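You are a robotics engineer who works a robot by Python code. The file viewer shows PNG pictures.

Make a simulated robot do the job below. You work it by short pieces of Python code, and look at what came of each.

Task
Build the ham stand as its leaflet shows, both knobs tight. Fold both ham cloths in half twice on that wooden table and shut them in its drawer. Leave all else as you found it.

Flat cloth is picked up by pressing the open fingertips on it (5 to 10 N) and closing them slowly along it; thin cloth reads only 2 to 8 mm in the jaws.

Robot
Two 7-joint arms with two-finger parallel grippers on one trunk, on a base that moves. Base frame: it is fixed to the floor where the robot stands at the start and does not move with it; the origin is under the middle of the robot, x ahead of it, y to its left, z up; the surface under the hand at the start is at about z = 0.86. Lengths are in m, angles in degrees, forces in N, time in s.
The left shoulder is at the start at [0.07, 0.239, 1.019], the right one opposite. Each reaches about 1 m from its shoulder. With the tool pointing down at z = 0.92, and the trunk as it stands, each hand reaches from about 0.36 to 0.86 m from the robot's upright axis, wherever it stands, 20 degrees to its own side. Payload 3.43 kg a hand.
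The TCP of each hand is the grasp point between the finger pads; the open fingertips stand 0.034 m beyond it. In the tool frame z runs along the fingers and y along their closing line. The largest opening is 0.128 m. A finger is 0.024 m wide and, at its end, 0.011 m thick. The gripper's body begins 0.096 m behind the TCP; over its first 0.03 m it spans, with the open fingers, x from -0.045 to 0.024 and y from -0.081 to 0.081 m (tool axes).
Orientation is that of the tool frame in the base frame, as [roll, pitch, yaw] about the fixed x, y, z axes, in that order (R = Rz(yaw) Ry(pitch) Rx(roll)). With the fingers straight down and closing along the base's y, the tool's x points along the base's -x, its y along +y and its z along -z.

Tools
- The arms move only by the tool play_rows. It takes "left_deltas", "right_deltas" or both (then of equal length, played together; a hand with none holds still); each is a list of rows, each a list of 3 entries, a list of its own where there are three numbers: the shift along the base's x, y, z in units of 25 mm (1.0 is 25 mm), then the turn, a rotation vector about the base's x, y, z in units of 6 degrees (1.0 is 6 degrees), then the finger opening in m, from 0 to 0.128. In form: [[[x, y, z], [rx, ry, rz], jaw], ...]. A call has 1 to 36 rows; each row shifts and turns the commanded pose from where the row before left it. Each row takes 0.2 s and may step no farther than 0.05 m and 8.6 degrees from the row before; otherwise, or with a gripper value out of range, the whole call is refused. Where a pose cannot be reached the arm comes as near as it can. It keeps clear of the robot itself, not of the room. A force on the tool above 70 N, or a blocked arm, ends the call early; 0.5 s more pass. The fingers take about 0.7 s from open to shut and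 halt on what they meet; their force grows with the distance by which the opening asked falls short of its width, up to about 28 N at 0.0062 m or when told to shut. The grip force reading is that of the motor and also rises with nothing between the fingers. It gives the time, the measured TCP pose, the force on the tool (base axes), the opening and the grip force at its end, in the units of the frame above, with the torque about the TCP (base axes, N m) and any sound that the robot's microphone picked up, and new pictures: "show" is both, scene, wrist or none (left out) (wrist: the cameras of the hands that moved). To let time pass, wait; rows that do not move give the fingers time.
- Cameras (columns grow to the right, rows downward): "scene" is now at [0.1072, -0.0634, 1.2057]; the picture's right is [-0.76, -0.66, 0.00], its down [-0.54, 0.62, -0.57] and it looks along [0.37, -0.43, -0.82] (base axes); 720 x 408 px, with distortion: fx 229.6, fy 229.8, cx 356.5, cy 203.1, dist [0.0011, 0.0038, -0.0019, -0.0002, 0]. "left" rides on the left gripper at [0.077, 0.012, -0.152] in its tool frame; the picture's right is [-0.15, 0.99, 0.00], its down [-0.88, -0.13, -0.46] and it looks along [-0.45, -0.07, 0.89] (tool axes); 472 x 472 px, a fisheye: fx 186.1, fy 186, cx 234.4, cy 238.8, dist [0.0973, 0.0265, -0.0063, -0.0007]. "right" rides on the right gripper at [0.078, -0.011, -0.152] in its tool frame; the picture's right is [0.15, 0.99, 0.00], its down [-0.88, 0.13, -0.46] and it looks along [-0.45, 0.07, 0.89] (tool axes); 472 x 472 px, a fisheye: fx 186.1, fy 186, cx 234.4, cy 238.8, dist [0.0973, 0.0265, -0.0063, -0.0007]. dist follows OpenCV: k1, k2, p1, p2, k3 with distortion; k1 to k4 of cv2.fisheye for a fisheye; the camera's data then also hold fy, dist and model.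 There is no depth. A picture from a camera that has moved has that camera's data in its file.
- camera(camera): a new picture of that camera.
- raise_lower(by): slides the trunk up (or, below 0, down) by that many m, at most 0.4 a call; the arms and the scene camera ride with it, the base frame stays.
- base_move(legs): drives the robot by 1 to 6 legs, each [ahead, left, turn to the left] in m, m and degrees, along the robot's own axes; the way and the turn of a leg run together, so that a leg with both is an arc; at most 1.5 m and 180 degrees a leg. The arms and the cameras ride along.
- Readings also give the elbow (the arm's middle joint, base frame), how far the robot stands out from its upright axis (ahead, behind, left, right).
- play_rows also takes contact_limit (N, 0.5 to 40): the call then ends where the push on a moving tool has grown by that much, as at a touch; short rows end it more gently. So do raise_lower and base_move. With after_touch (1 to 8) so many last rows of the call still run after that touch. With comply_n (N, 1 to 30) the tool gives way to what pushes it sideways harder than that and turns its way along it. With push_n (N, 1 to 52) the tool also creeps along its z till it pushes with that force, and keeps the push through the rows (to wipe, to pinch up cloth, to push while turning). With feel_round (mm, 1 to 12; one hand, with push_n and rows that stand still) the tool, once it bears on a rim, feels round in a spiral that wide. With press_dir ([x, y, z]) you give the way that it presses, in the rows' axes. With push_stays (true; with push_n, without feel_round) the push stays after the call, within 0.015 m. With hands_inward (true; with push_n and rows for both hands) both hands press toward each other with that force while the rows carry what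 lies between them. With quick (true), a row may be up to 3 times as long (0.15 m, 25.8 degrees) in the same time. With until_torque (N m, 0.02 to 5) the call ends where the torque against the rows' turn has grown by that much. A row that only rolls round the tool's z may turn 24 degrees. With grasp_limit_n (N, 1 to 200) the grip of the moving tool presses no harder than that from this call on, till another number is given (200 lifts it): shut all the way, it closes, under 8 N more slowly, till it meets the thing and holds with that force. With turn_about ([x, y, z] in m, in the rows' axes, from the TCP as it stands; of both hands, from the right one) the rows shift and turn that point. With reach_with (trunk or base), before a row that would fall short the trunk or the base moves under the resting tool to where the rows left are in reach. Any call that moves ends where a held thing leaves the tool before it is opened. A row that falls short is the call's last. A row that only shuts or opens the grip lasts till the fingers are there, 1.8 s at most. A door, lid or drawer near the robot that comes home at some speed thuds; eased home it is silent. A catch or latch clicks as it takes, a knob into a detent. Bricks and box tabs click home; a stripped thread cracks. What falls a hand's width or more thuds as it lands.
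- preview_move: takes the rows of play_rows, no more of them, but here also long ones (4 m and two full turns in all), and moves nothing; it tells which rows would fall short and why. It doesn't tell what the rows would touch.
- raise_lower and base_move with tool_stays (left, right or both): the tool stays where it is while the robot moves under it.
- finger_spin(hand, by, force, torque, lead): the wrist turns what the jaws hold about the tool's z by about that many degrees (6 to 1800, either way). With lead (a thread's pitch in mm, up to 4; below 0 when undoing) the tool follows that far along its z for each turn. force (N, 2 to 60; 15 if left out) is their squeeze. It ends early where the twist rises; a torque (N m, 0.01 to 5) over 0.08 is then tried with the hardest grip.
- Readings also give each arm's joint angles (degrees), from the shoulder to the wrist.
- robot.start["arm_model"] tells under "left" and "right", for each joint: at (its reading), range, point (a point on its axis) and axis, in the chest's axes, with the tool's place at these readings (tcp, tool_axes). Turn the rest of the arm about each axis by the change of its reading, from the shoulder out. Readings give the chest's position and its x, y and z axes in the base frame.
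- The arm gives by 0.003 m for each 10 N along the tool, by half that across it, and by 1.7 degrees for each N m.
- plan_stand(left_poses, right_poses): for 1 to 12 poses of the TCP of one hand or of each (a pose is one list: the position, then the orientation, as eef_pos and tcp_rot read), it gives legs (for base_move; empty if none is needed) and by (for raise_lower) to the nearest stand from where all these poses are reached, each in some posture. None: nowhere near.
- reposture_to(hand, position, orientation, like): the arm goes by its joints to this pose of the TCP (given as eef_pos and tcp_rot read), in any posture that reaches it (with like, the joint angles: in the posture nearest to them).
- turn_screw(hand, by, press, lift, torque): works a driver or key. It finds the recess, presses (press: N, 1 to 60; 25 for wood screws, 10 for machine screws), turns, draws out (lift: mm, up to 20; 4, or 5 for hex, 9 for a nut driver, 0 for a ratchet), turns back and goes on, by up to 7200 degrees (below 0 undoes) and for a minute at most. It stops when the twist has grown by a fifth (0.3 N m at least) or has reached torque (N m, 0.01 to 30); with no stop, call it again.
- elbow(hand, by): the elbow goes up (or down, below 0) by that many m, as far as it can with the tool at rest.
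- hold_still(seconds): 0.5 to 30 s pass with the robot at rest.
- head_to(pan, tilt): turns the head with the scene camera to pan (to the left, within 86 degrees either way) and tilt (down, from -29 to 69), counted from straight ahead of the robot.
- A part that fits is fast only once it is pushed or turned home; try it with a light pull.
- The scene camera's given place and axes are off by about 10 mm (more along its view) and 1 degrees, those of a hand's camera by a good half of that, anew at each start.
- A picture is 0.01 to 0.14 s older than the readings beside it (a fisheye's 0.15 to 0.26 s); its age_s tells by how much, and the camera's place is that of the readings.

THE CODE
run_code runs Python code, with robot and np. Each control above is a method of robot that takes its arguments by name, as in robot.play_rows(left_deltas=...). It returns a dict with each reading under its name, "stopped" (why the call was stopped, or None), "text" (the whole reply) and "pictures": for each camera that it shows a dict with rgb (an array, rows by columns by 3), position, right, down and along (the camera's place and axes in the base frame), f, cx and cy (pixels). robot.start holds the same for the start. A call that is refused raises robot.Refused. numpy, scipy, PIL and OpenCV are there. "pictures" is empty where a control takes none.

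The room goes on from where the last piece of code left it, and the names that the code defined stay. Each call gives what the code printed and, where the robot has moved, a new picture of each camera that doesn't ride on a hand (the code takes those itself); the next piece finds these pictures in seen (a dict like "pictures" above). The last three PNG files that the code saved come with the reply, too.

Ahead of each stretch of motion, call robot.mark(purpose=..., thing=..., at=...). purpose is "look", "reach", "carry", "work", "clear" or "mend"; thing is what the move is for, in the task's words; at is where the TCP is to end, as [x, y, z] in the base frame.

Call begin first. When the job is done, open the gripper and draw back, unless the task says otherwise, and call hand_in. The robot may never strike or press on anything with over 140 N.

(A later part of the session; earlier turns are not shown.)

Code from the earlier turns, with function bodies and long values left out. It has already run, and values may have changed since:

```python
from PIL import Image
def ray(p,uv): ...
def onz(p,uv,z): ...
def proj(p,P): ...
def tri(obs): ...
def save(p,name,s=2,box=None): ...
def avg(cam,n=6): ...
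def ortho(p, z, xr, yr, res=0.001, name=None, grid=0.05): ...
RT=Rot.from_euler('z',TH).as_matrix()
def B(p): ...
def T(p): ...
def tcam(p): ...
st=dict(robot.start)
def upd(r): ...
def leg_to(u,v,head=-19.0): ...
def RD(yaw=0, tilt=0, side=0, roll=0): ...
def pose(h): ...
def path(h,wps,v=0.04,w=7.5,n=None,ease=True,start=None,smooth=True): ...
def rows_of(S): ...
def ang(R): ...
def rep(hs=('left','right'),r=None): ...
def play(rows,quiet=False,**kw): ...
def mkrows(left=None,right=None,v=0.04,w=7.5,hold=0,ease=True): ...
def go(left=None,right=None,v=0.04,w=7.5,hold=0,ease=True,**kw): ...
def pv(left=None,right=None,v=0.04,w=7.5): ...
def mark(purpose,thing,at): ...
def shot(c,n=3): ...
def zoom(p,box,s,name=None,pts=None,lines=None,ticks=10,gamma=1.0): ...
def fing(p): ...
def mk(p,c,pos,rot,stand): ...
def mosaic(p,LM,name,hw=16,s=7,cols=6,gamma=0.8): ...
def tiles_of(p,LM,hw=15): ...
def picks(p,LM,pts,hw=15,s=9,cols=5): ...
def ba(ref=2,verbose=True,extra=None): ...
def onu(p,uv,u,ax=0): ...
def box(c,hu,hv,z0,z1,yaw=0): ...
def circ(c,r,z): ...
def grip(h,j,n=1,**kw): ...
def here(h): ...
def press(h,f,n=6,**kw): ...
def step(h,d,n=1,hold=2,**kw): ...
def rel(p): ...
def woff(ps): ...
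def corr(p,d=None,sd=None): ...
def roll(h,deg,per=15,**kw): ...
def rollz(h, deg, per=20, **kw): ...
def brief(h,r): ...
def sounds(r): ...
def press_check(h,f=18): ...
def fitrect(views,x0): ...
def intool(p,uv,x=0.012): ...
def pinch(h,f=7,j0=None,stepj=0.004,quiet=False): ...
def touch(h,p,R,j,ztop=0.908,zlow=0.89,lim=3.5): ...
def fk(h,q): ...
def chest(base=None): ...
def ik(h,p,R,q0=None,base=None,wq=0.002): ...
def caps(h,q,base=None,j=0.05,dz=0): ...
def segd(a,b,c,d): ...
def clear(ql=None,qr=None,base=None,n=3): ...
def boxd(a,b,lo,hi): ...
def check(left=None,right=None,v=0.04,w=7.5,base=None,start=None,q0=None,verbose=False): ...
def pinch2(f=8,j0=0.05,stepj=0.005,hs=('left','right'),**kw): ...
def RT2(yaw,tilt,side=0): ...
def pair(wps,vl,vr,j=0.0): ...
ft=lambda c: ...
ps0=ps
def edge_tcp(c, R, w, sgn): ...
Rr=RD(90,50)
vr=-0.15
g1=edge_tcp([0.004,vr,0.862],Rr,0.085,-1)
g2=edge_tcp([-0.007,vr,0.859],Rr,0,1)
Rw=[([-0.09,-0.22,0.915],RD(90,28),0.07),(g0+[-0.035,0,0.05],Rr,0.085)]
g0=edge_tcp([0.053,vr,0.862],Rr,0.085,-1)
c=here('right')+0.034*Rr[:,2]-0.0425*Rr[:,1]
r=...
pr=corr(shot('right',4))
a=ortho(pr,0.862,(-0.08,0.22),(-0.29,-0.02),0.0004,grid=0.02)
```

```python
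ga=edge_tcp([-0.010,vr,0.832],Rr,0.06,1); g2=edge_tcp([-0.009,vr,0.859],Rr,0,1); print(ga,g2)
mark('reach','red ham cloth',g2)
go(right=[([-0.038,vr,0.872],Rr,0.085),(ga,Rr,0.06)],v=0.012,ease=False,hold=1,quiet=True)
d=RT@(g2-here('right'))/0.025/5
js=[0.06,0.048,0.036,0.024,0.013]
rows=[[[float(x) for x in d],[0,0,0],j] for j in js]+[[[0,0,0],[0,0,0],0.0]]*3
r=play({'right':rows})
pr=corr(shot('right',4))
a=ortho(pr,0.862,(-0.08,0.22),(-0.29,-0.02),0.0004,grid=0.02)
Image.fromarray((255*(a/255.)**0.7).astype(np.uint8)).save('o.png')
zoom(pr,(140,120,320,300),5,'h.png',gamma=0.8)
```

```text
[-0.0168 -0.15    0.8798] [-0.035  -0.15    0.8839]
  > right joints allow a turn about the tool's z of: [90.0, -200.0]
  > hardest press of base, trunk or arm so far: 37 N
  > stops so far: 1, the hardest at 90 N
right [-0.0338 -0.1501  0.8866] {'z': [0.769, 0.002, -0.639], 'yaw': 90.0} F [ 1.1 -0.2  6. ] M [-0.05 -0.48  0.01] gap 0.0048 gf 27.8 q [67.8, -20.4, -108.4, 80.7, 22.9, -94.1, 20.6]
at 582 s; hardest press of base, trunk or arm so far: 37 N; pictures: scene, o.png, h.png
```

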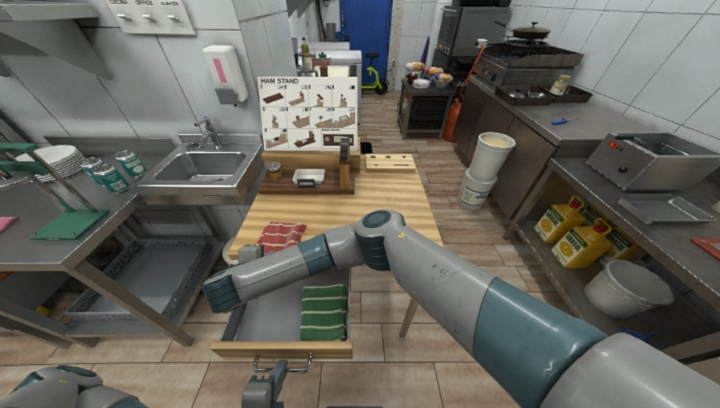

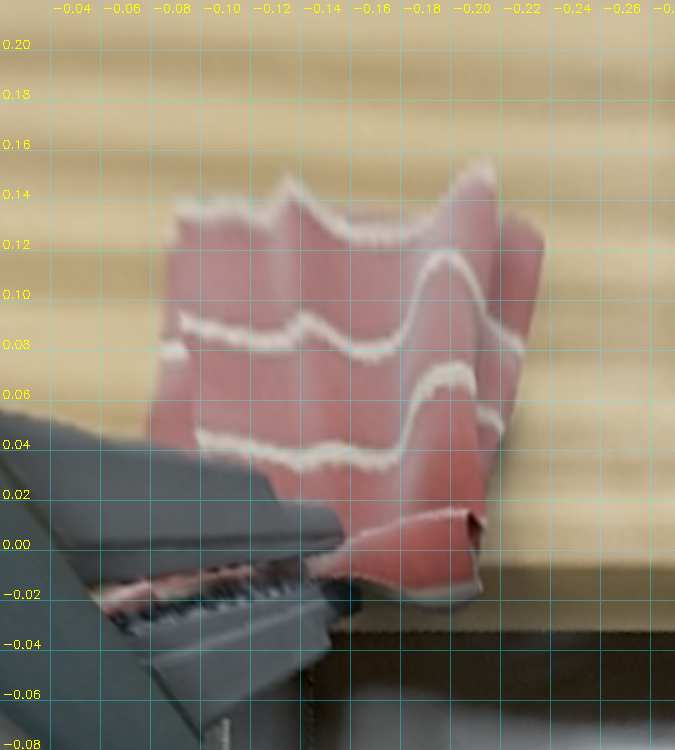

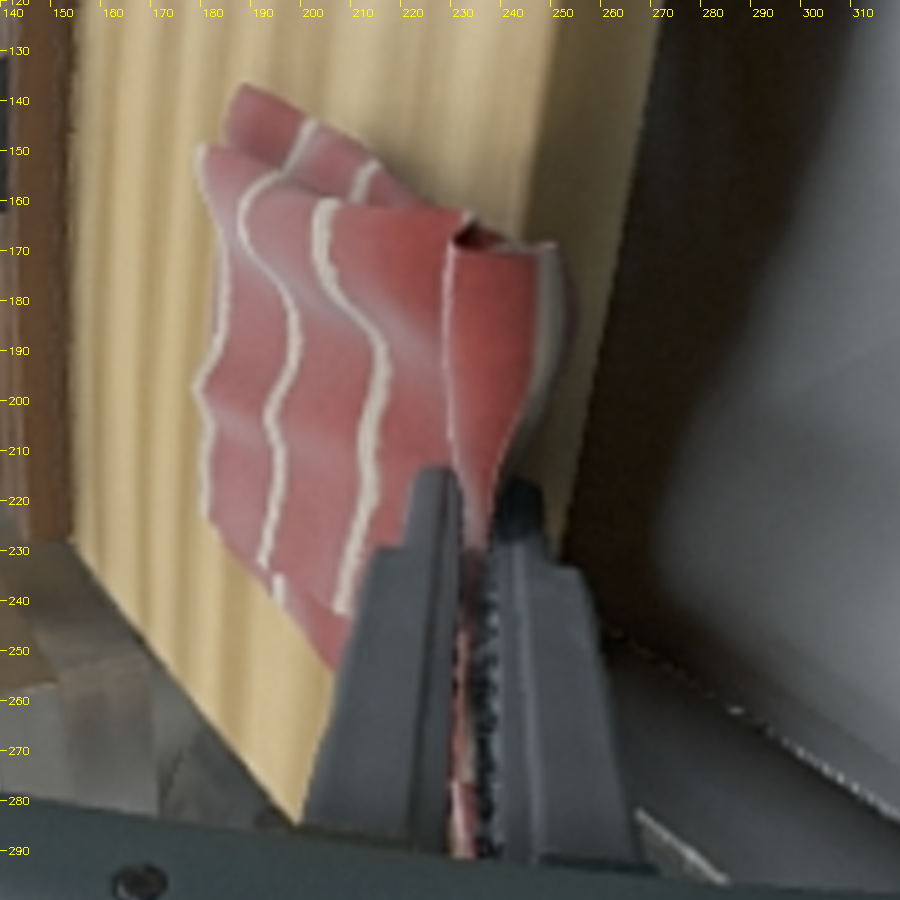

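```python
def ftw(u,z,t,v_=vr,j=0.0):
    R_=RD(90,t); return (np.array([u,v_,z])-0.037*R_[:,2],R_,j)
Rw=[ftw(-0.02,0.868,50),ftw(-0.055,0.862,47),ftw(-0.10,0.838,38),ftw(-0.14,0.80,25),ftw(-0.16,0.768,17),ftw(-0.17,0.752,14)]
e,q=check(right=Rw,v=0.02); pv(right=Rw,v=0.02)
```

```text
11 rows; arms (0.049, 'body', 'body', 9) room (0.032, 'right', 'body', 'dfront', 11) ik err 0 q [  24.    43.2 -111.8  140.9  -35.5 -103.8    9.8] [ 55. -18. -99.  81.  43. -91.  13.]
11 rows: every row is in reach
at 582 s; hardest press of base, trunk or arm so far: 37 N; pictures: scene
```

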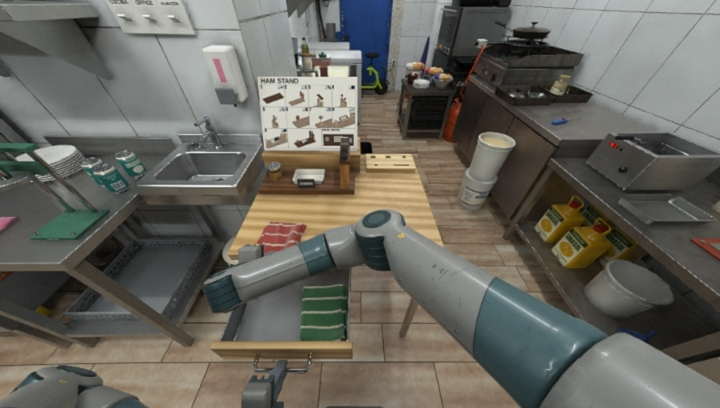

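```python
mark('carry','red ham cloth',Rw[-1][0])
r=go(right=Rw,v=0.018,hold=3); print(clear()); rep('left')
pr=corr(shot('right',4)); ps=corr(shot('scene',4)); pl=corr(shot('left',4))
Image.fromarray(np.hstack([pl['rgb'],pr['rgb']])).resize((1888,944),Image.BICUBIC).save('h.png')
a=ortho(pr,0.742,(-0.26,0.06),(-0.42,-0.04),0.0004,grid=0.02)
Image.fromarray((255*(a/255.)**0.7).astype(np.uint8)).save('o.png')
```

```text
> right joints allow a turn about the tool's z of: [30.0, -90.0]
  > hardest press of base, trunk or arm so far: 37 N
  > stops so far: 1, the hardest at 90 N
right [-0.1806 -0.15    0.785 ] {'z': [0.235, -0.002, -0.972], 'yaw': 89.9} F [-0.5 -0.1  0.8] M [ 0.02 -0.14  0.  ] gap 0.0039 gf 28.2 q [55.1, -18.7, -99.9, 80.5, 43.8, -90.3, 13.4]
[(0.05, 'body', 'body'), (0.055, 'f1', 'body'), (0.064, 'f1', 'f1')]
left [-0.3103 -0.226   0.7891] {'z': [0.7, -0.001, -0.714], 'yaw': -89.5} F [1.3 1.4 0. ] M [-0.04  0.1  -0.08] gap 0.0118 gf 27.6 q [24.0, 43.2, -111.8, 140.9, -35.5, -103.8, 9.8]
at 585 s; hardest press of base, trunk or arm so far: 37 N; pictures: scene, h.png, o.png
```

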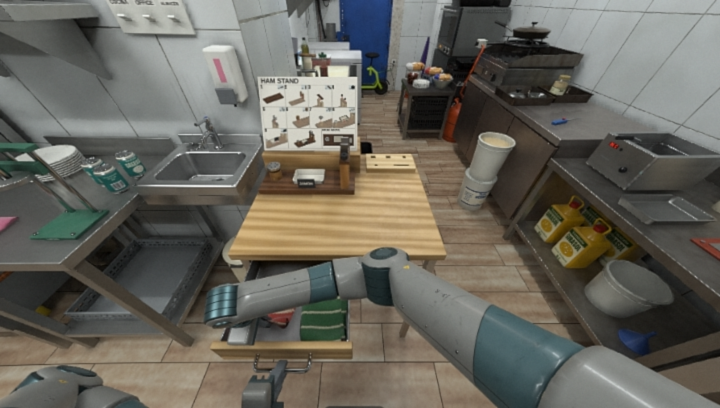

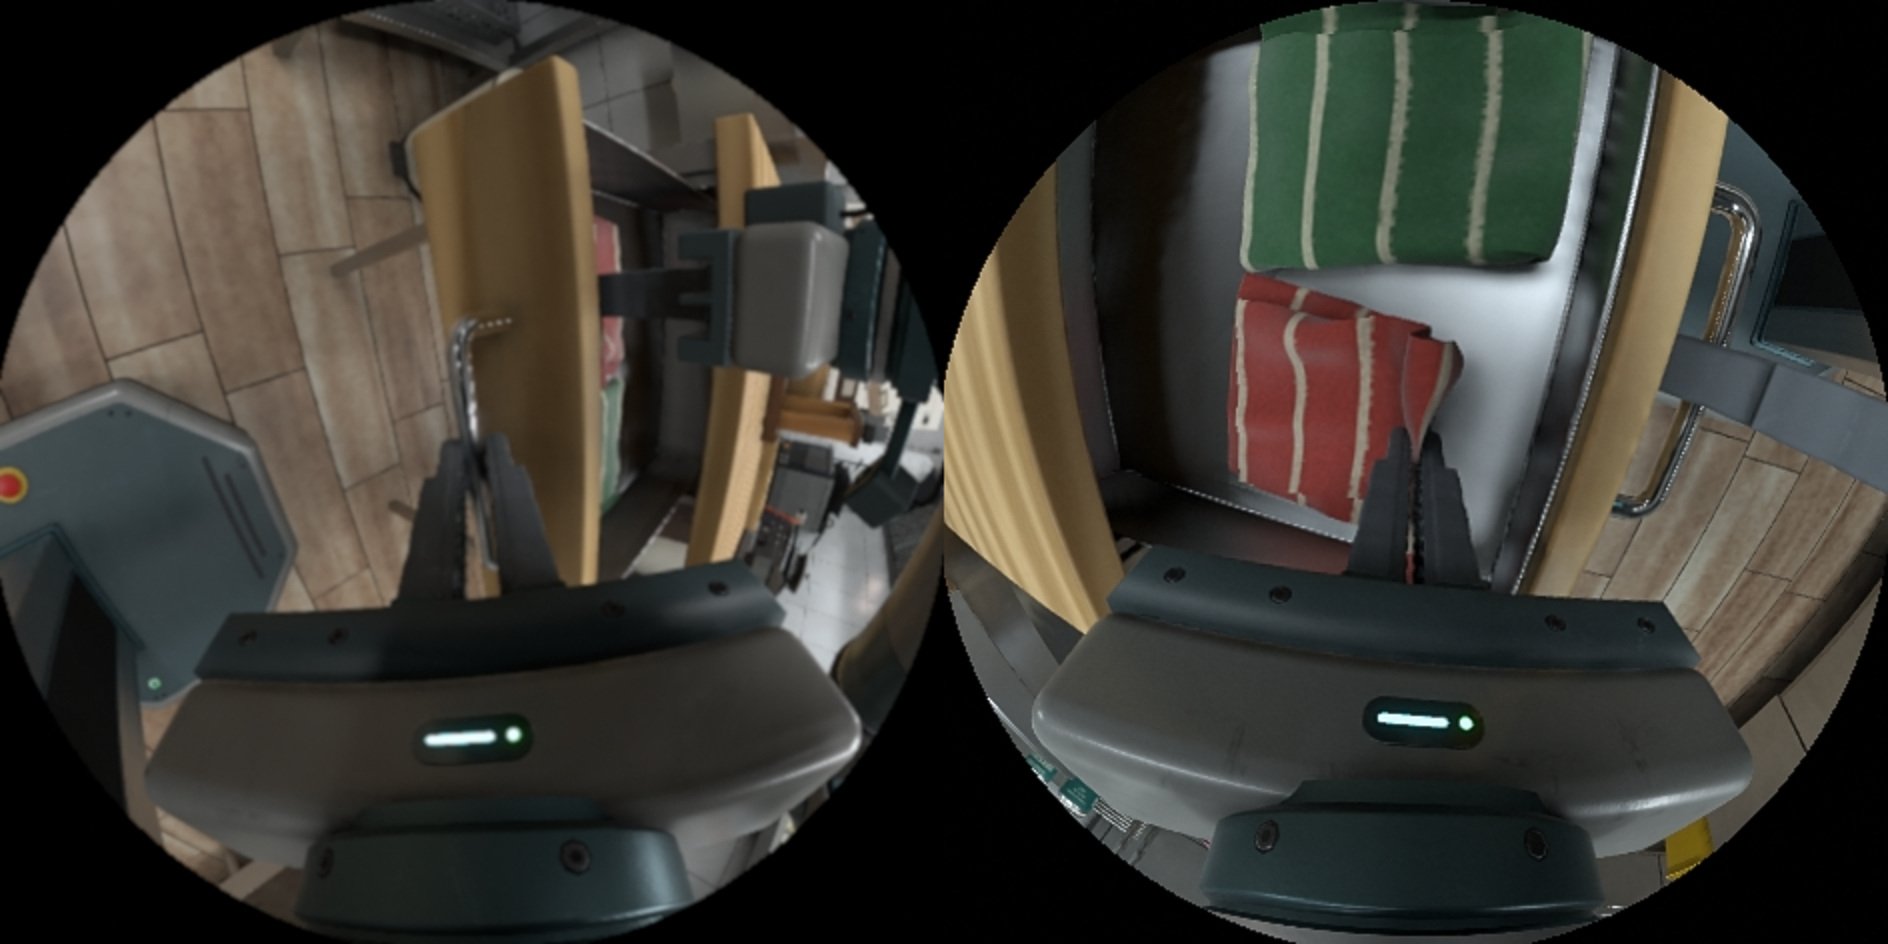

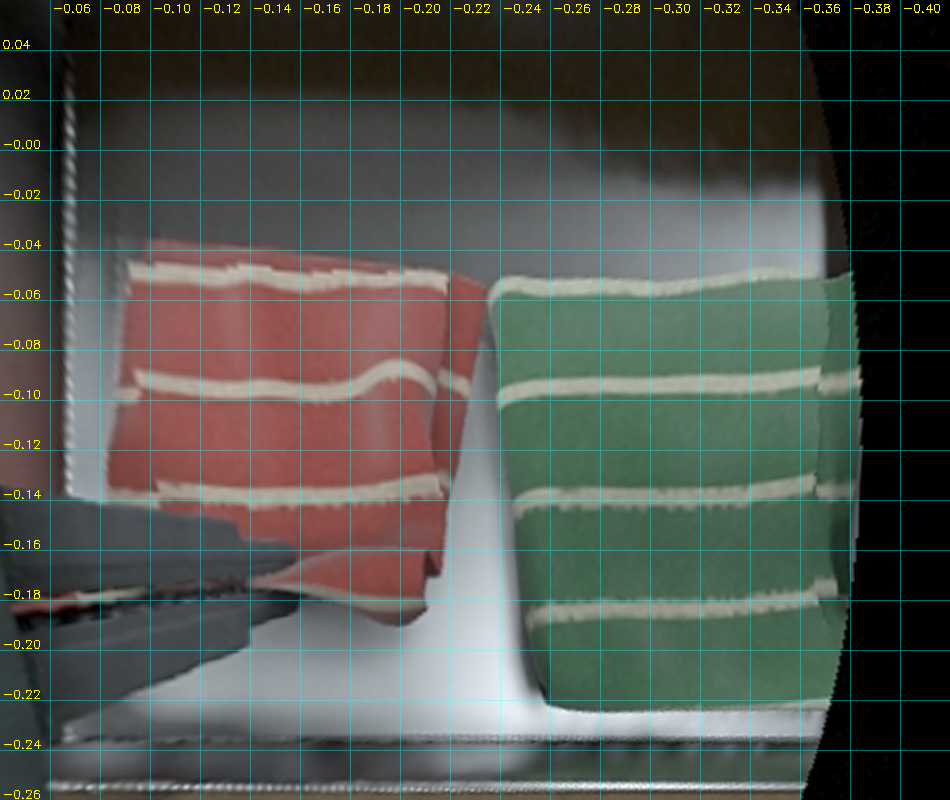

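```python
mark('clear','red ham cloth',[-0.15,-0.22,0.93])
grip('right',0.024,quiet=True)
Rw=[([-0.187,vr,0.81],RD(90,11),0.024),([-0.194,vr,0.84],RD(90,6),0.024),([-0.175,-0.165,0.885],RD(90,4),0.03),([-0.14,-0.22,0.93],RD(90,3),0.04)]
e,q=check(right=Rw,v=0.02)
r=go(right=Rw,v=0.02,hold=2)
pr=corr(shot('right',4)); ps=corr(shot('scene',4))
a=ortho(pr,0.742,(-0.26,0.06),(-0.42,-0.04),0.0004,grid=0.02)
Image.fromarray((255*(a/255.)**0.7).astype(np.uint8)).save('o.png')
Image.fromarray(pr['rgb']).resize((944,944),Image.BICUBIC).save('h.png')
```

```text
11 rows; arms (0.049, 'body', 'body', 2) room (0.019, 'right', 'f1', 'dfront', 0) ik err 0 q [  24.    43.2 -111.8  140.9  -35.5 -103.8    9.8] [  65.   -8.  -83.   95.   63. -102.    8.]
  > right joints allow a turn about the tool's z of: [170.0, -180.0]
  > hardest press of base, trunk or arm so far: 37 N
  > stops so far: 1, the hardest at 90 N
right [-0.1394 -0.2195  0.931 ] {'z': [0.052, -0.002, -0.999], 'yaw': 89.9} F [-0.5  0.2 -0.1] M [-0.04 -0.08  0.  ] gap 0.0398 gf 0.0 q [68.4, -8.7, -85.9, 94.6, 66.0, -99.3, 10.5]
at 588 s; hardest press of base, trunk or arm so far: 37 N; pictures: scene, o.png, h.png
```

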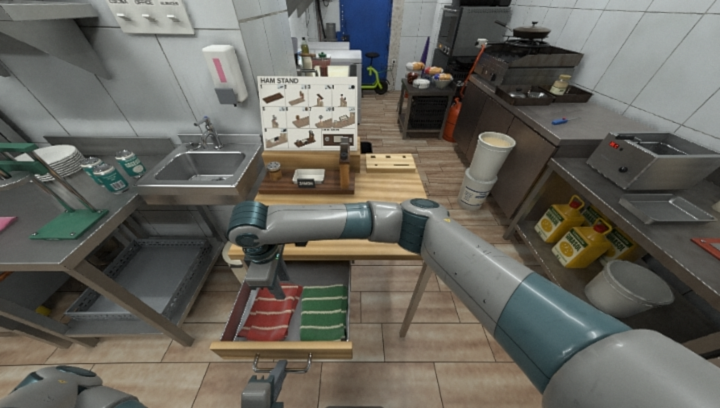

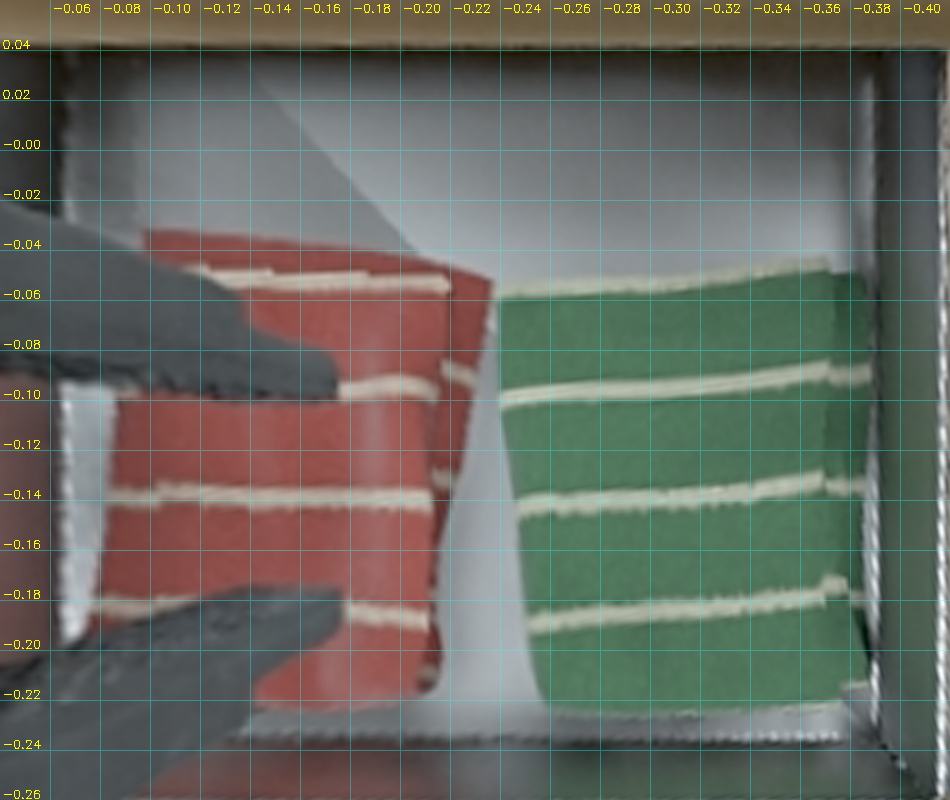

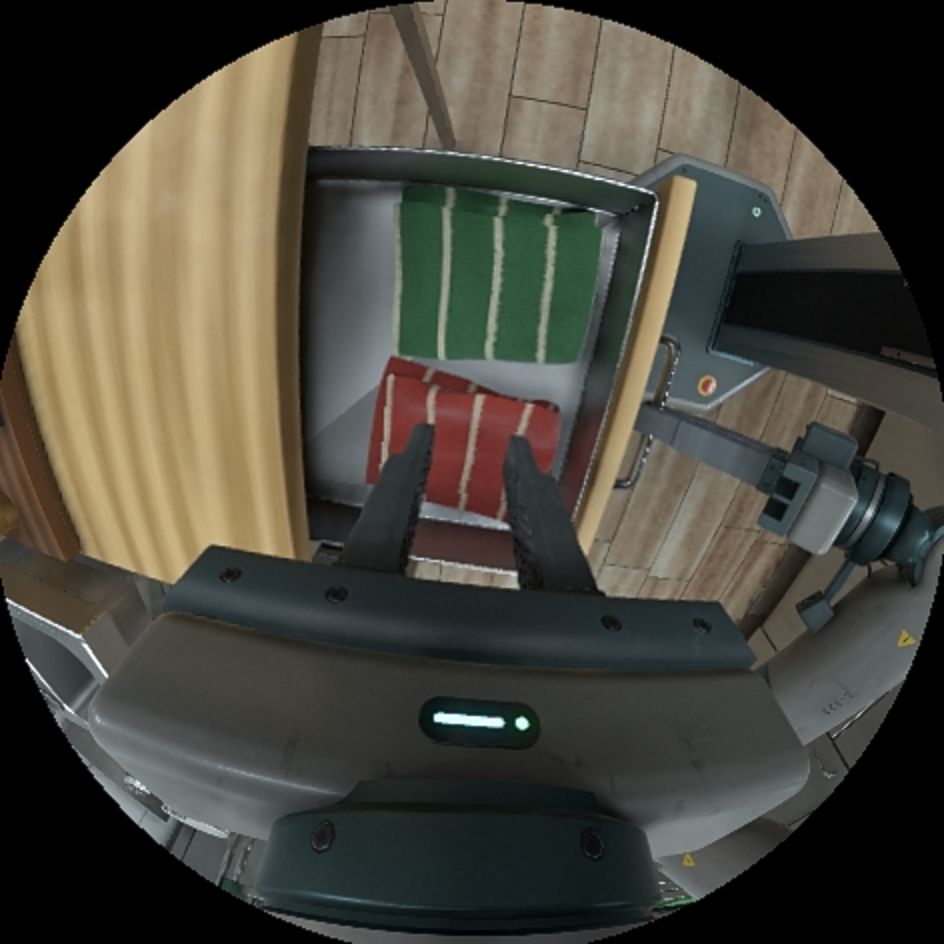

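```python
mark('clear','red ham cloth',[-0.12,-0.62,1.0])
Rw=[([-0.12,-0.62,1.0],RD(60),0.08)]
e,q=check(right=Rw)
r=go(right=Rw,hold=1)
ps=corr(shot('scene',8))
a=ortho(ps,0.745,(-0.26,0.06),(-0.42,-0.04),0.0004,grid=0.02)
Image.fromarray((255*(a/255.)**0.7).astype(np.uint8)).save('o.png')
zoom(ps,(205,250,365,380),7,'z.png',gamma=0.8)
```

```text
12 rows; arms (0.123, 'f1', 'f1', 0) room (0.1, 'right', 'f1', 'dfront', 0) ik err 0 q [  24.    43.2 -111.9  141.   -35.6 -103.8    9.8] [  68.   47.  -70.  129.   80. -102.   19.]
  > right joints allow a turn about the tool's z of: [150.0, -190.0]
  > hardest press of base, trunk or arm so far: 37 N
  > stops so far: 1, the hardest at 90 N
right [-0.1196 -0.6212  0.9998] {'z': [0.003, 0.008, -1.0], 'yaw': 60.3} F [-0.3  0.1  0.2] M [-0.01 -0.06 -0.01] gap 0.0787 gf 0.0 q [73.2, 47.7, -77.0, 129.9, 81.5, -97.0, 20.1]
at 591 s; hardest press of base, trunk or arm so far: 37 N; pictures: scene, o.png, z.png
```

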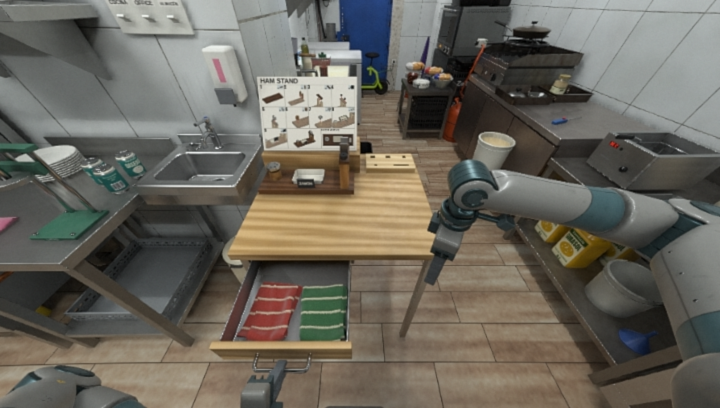

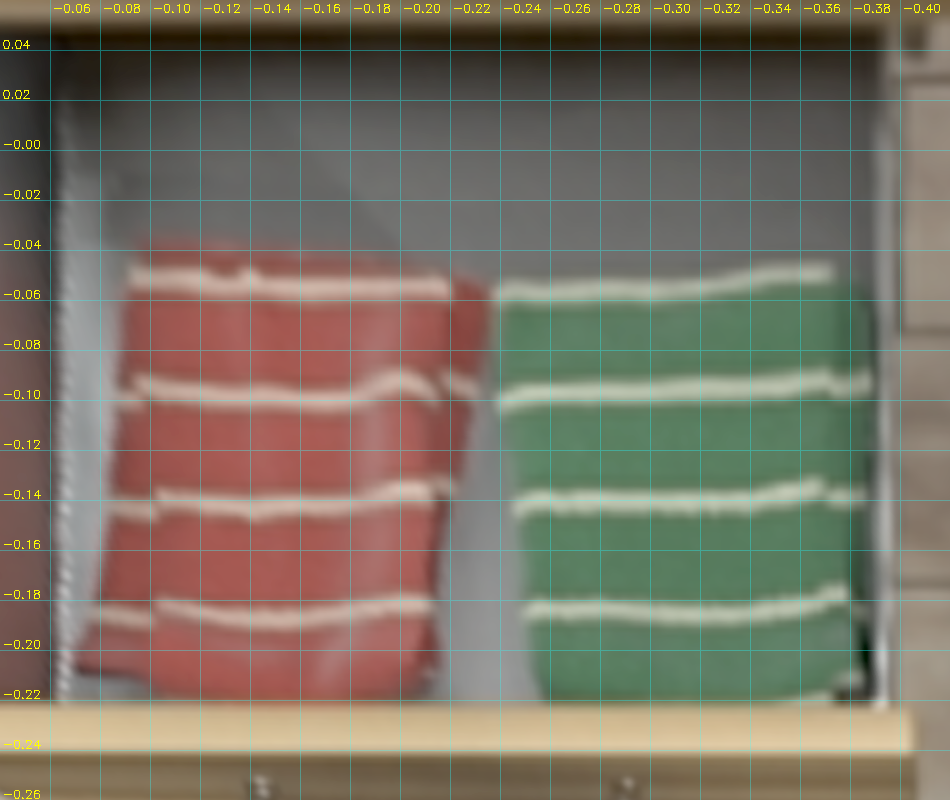

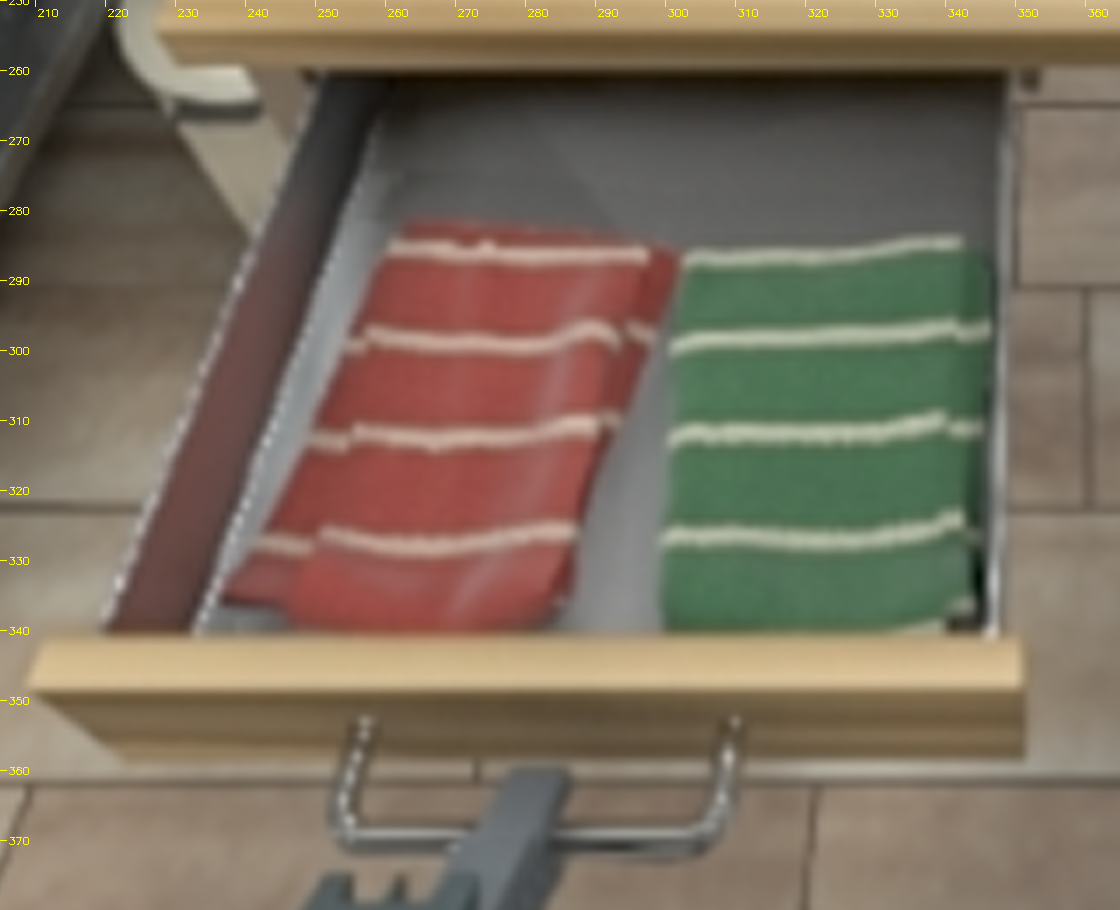

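```python
R=RD(-90,45)
mark('work','drawer',[-0.048,-0.2267,0.7887])
r=go(left=[([-0.17,-0.2265,0.7888],R,0.0)],v=0.014,comply_n=6,hold=1)
ps=corr(shot('scene',4))
zoom(ps,(205,240,365,350),7,'z.png',gamma=0.8)
print(onz(ps,[[320,282]],0.745))
```

```text
> left joints allow a turn about the tool's z of: [220.0, -260.0]
  > hardest press of base, trunk or arm so far: 37 N
  > stops so far: 1, the hardest at 90 N
left [-0.1725 -0.2264  0.789 ] {'z': [0.702, 0.002, -0.712], 'yaw': -89.8} F [-3.   4.5  1. ] M [-0.29  0.16  0.11] gap 0.0118 gf 28.3 q [35.7, 44.8, -99.5, 133.9, -15.6, -90.8, 7.0]
[-0.0391 -0.2948  0.745 ]
at 594 s; hardest press of base, trunk or arm so far: 37 N; pictures: scene, z.png
```

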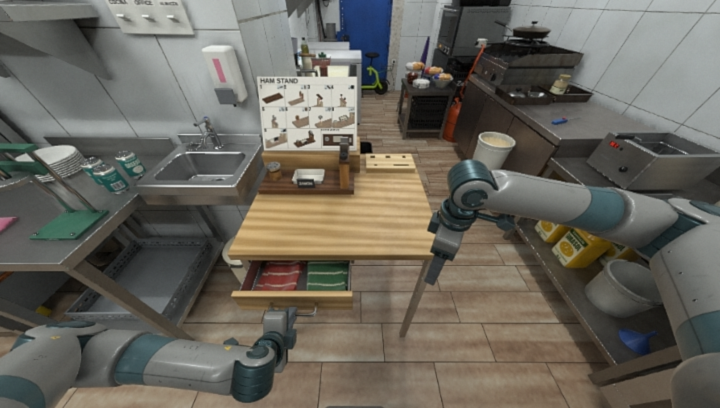

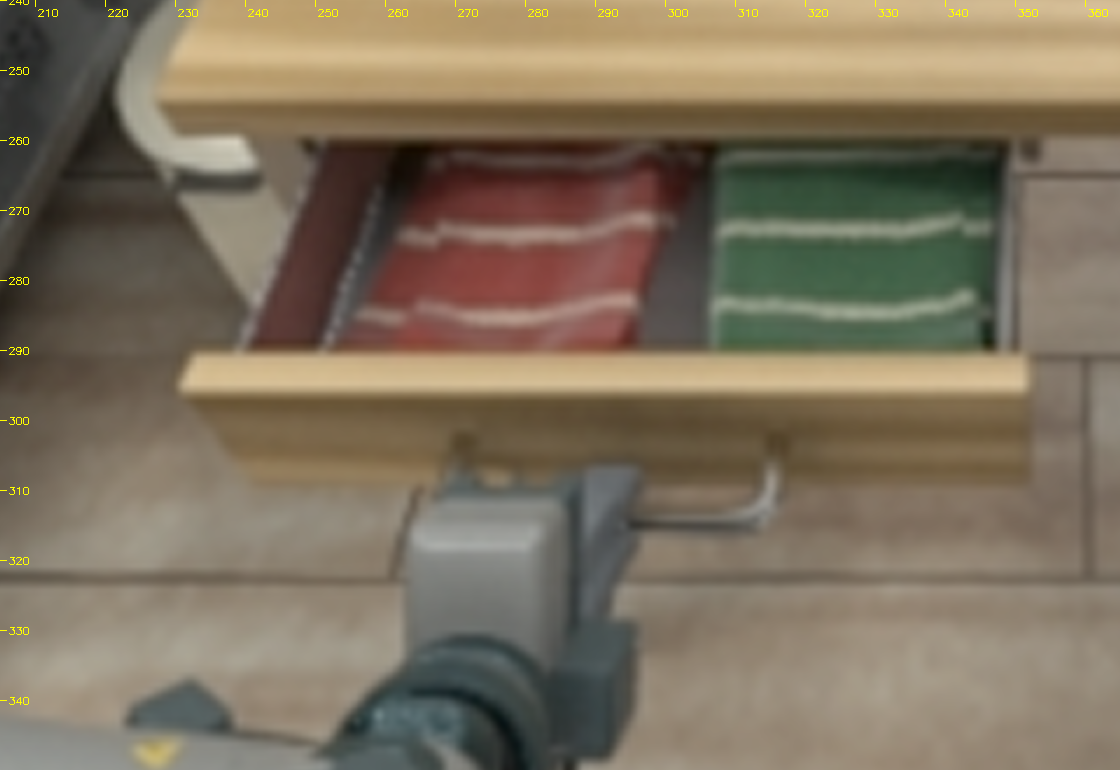

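```python
r=go(left=[([-0.066,-0.2265,0.7888],R,0.0)],v=0.013,comply_n=6)
r=go(left=[([-0.040,-0.2265,0.7888],R,0.0)],v=0.003,ease=False,contact_limit=10)
print(r['text'][-600:])
```

```text
> left joints allow a turn about the tool's z of: [220.0, -260.0]
  > hardest press of base, trunk or arm so far: 37 N
  > stops so far: 1, the hardest at 90 N
left [-0.0669 -0.2266  0.7888] {'z': [0.71, 0.0, -0.705], 'yaw': -89.8} F [-3.2  3.8  1.9] M [-0.18  0.16  0.1 ] gap 0.0118 gf 27.3 q [42.7, 43.5, -93.1, 123.3, -4.9, -80.0, 3.3]
STOPPED: stopped in row 8 (left hand): the force on the tool changed by as much as was asked; the commanded pose now lies on the row's line, as far along as the tool got
  > left joints allow a turn about the tool's z of: [220.0, -260.0]
  > heard: click
  > hardest press of base, trunk or arm so far: 37 N
  > stops so far: 1, the hardest at 90 N
  > stopped in row 8 (left hand): the force on the tool changed by as much as was asked; the commanded pose now lies on the row's line, as far along as the tool got
left [-0.0498 -0.2267  0.7888] {'z': [0.706, -0.0, -0.708], 'yaw': -89.8} F [-1.6  3.3  0.3] M [-0.18  0.16 -0.15] gap 0.0118 gf 28.5 q [43.7, 43.2, -92.1, 121.3, -2.8, -78.3, 2.3]
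low a turn about the tool's z of: [220.0, -260.0]
trunk travel left (down, up): [-0.761, 0.179]
robot x, y, heading: [-0.3647, -0.2357, -19.1]
stands out: [0.57, 0.3, 0.58, 0.61]
chest position: [-0.3603, -0.234, 1.2805]
chest axes: [[0.9453, -0.3261, -0.0032], [0.3261, 0.9453, -0.0001], [0.0031, -0.0009, 1.0]]
head pan, tilt: [0.0, 41.9]
heard: click
hardest press of base, trunk or arm so far: 37 N
stops so far: 1, the hardest at 90 N
stopped in row 8 (left hand): the force on the tool changed by as much as was asked; the commanded pose now lies on the row's line, as far along as the tool got
at 599 s; hardest press of base, trunk or arm so far: 37 N; pictures: scene
```

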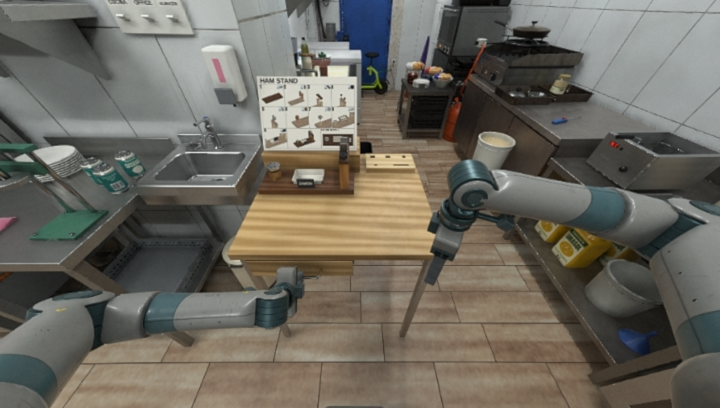

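```python
mark('clear','drawer',[-0.13,-0.17,0.93])
grip('left',0.028,quiet=True)
Lw=[([-0.085,-0.2267,0.824],R,0.028),([-0.115,-0.21,0.865],RD(-90,30),0.05),([-0.13,-0.17,0.93],RD(-90,8),0.08)]
e,q=check(Lw)
r=go(Lw,v=0.025,hold=2); rep('right')
ps=corr(shot('scene',8)); pl=corr(shot('left',4)); pr=corr(shot('right',4))
zoom(ps,(215,65,455,300),5,'z.png',gamma=0.85)
Image.fromarray(np.hstack([pl['rgb'],pr['rgb']])).resize((1888,944),Image.BICUBIC).save('h.png')
zoom(ps,(250,125,370,200),11,'z2.png',gamma=0.8)
```

```text
8 rows; arms (0.29, 'fore2', 'body', 3) room (0.021, 'left', 'body', 'dfront', 2) ik err 0 q [ 63.  54. -79. 134.  63. -92. -12.] [ 73.3  47.6 -77.  130.1  81.5 -97.1  20.3]
  > left joints allow a turn about the tool's z of: [170.0, -190.0]
  > hardest press of base, trunk or arm so far: 37 N
  > stops so far: 1, the hardest at 90 N
left [-0.1299 -0.1696  0.9298] {'z': [0.139, -0.003, -0.99], 'yaw': -90.0} F [ 0.4  0.4 -0.5] M [-0.06  0.04 -0.02] gap 0.0798 gf 0.0 q [62.6, 54.2, -79.0, 134.9, 62.7, -91.1, -11.6]
right [-0.1197 -0.621   1.0002] {'z': [0.003, 0.006, -1.0], 'yaw': 60.3} F [-0.7 -0.4 -0.3] M [ 0.06 -0.12  0.  ] gap 0.0787 gf 0.1 q [73.3, 47.7, -77.0, 130.1, 81.5, -97.1, 20.3]
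at 603 s; hardest press of base, trunk or arm so far: 37 N; pictures: scene, z.png, h.png, z2.png
```

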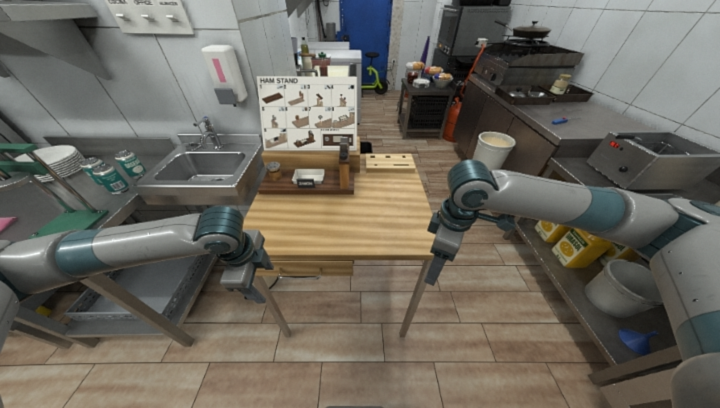

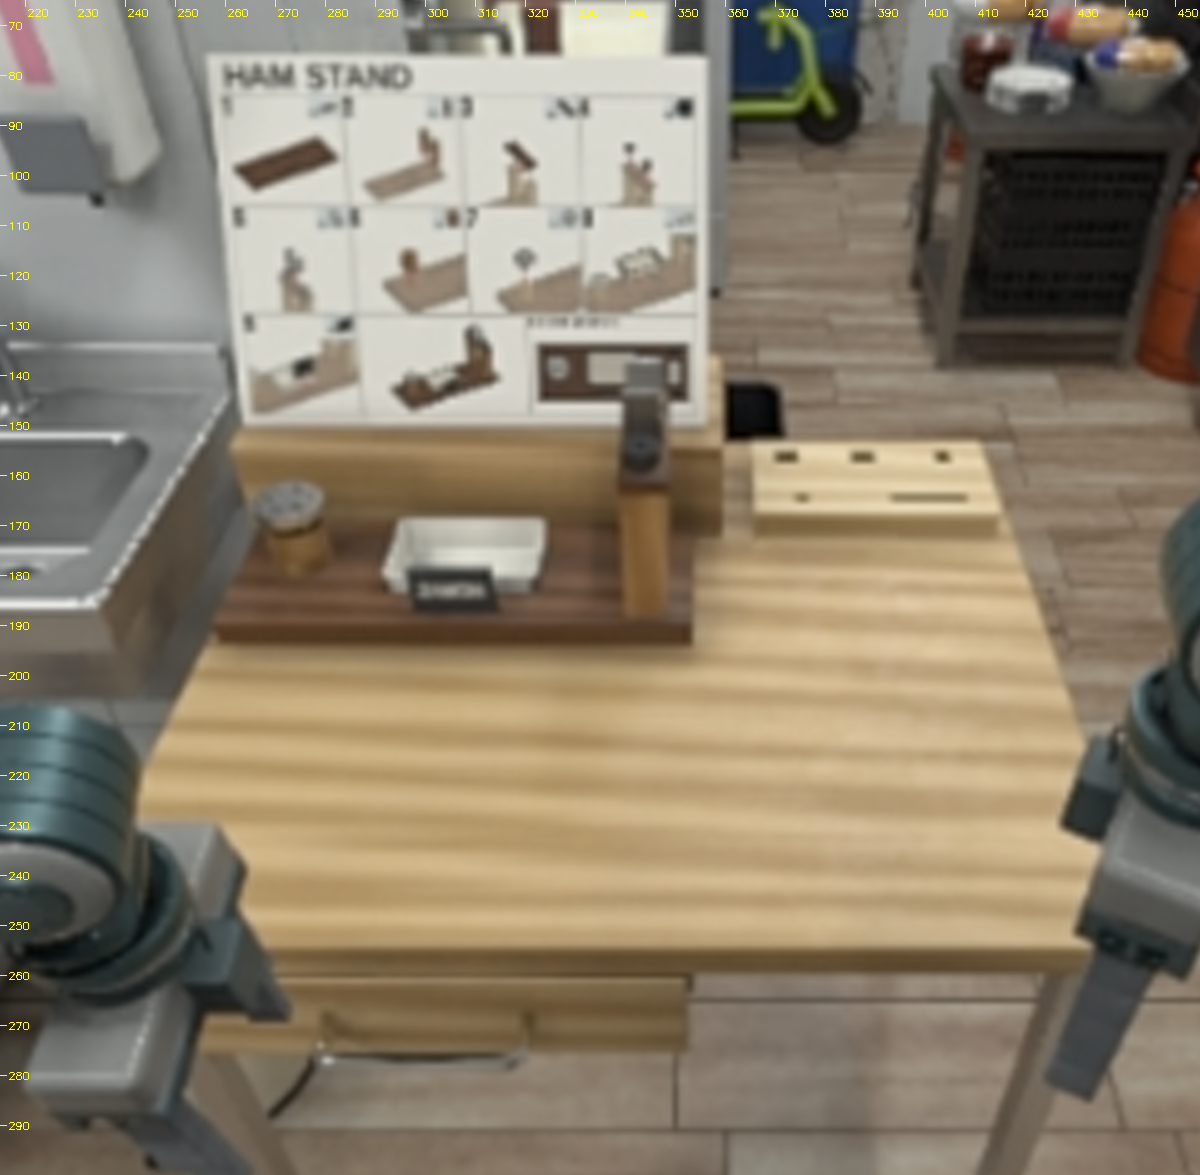

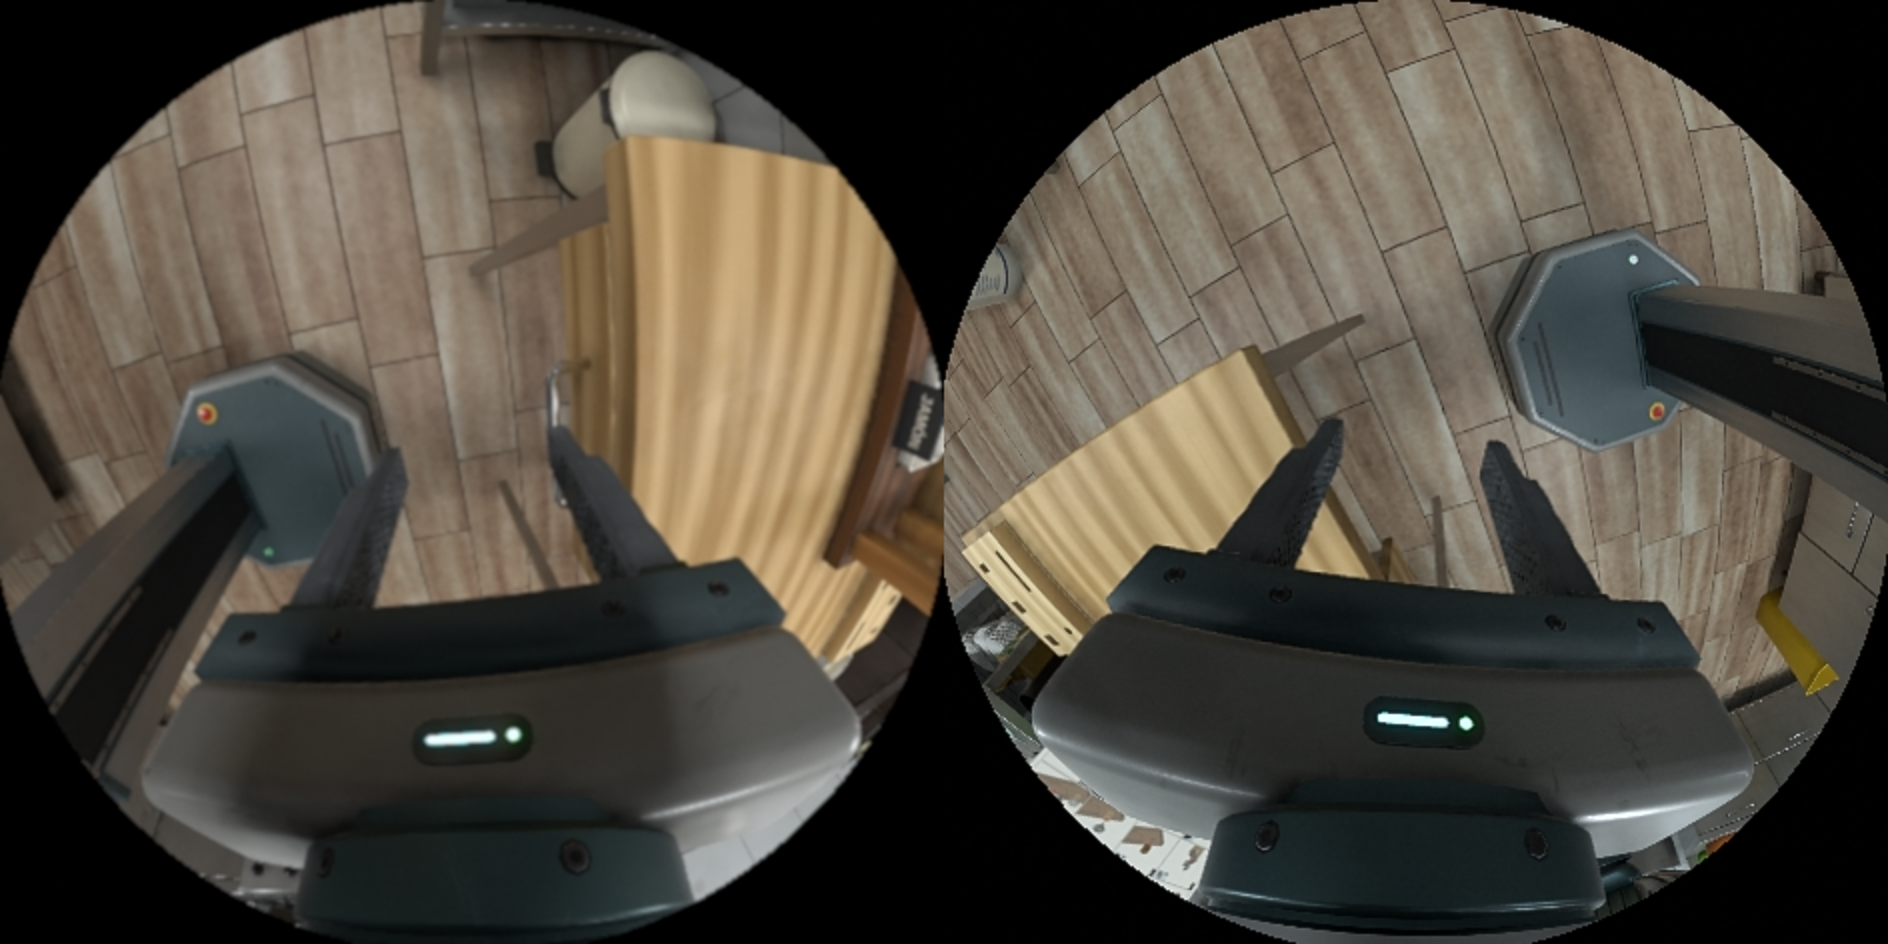

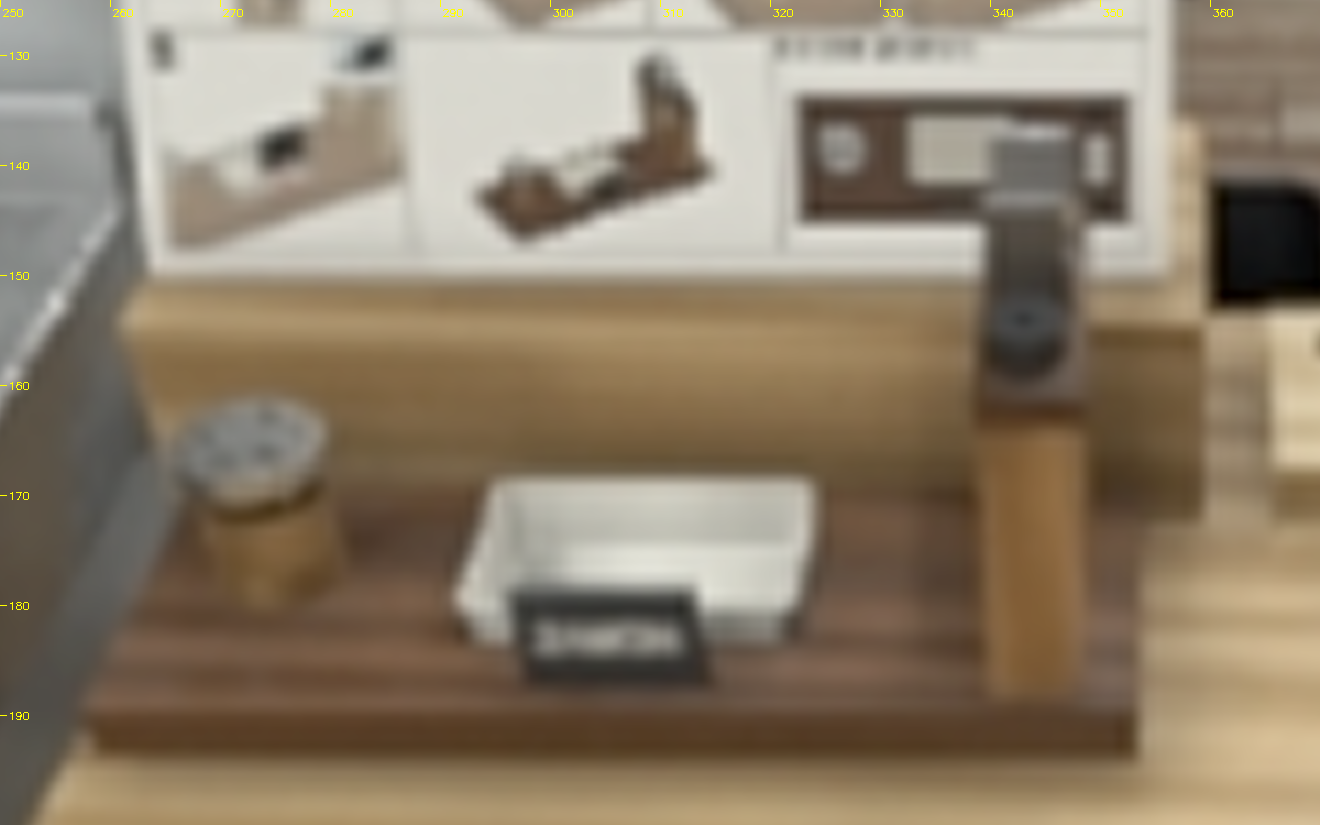

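```python
a=ortho(ps0,0.775,(-0.10,0.06),(-0.44,-0.16),0.0004,grid=0.02); b=ortho(ps,0.775,(-0.10,0.06),(-0.44,-0.16),0.0004,grid=0.02)
Image.fromarray(np.hstack([a,b])).save('o.png')
```

```text
at 603 s; hardest press of base, trunk or arm so far: 37 N; pictures: o.png
```

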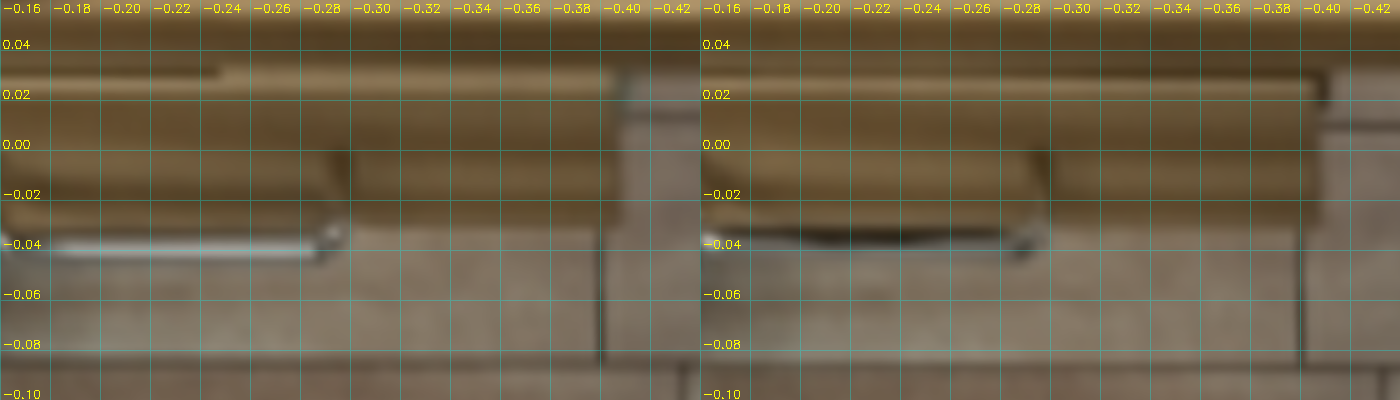

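Request:
hand_in()

```text
Handed in.
```

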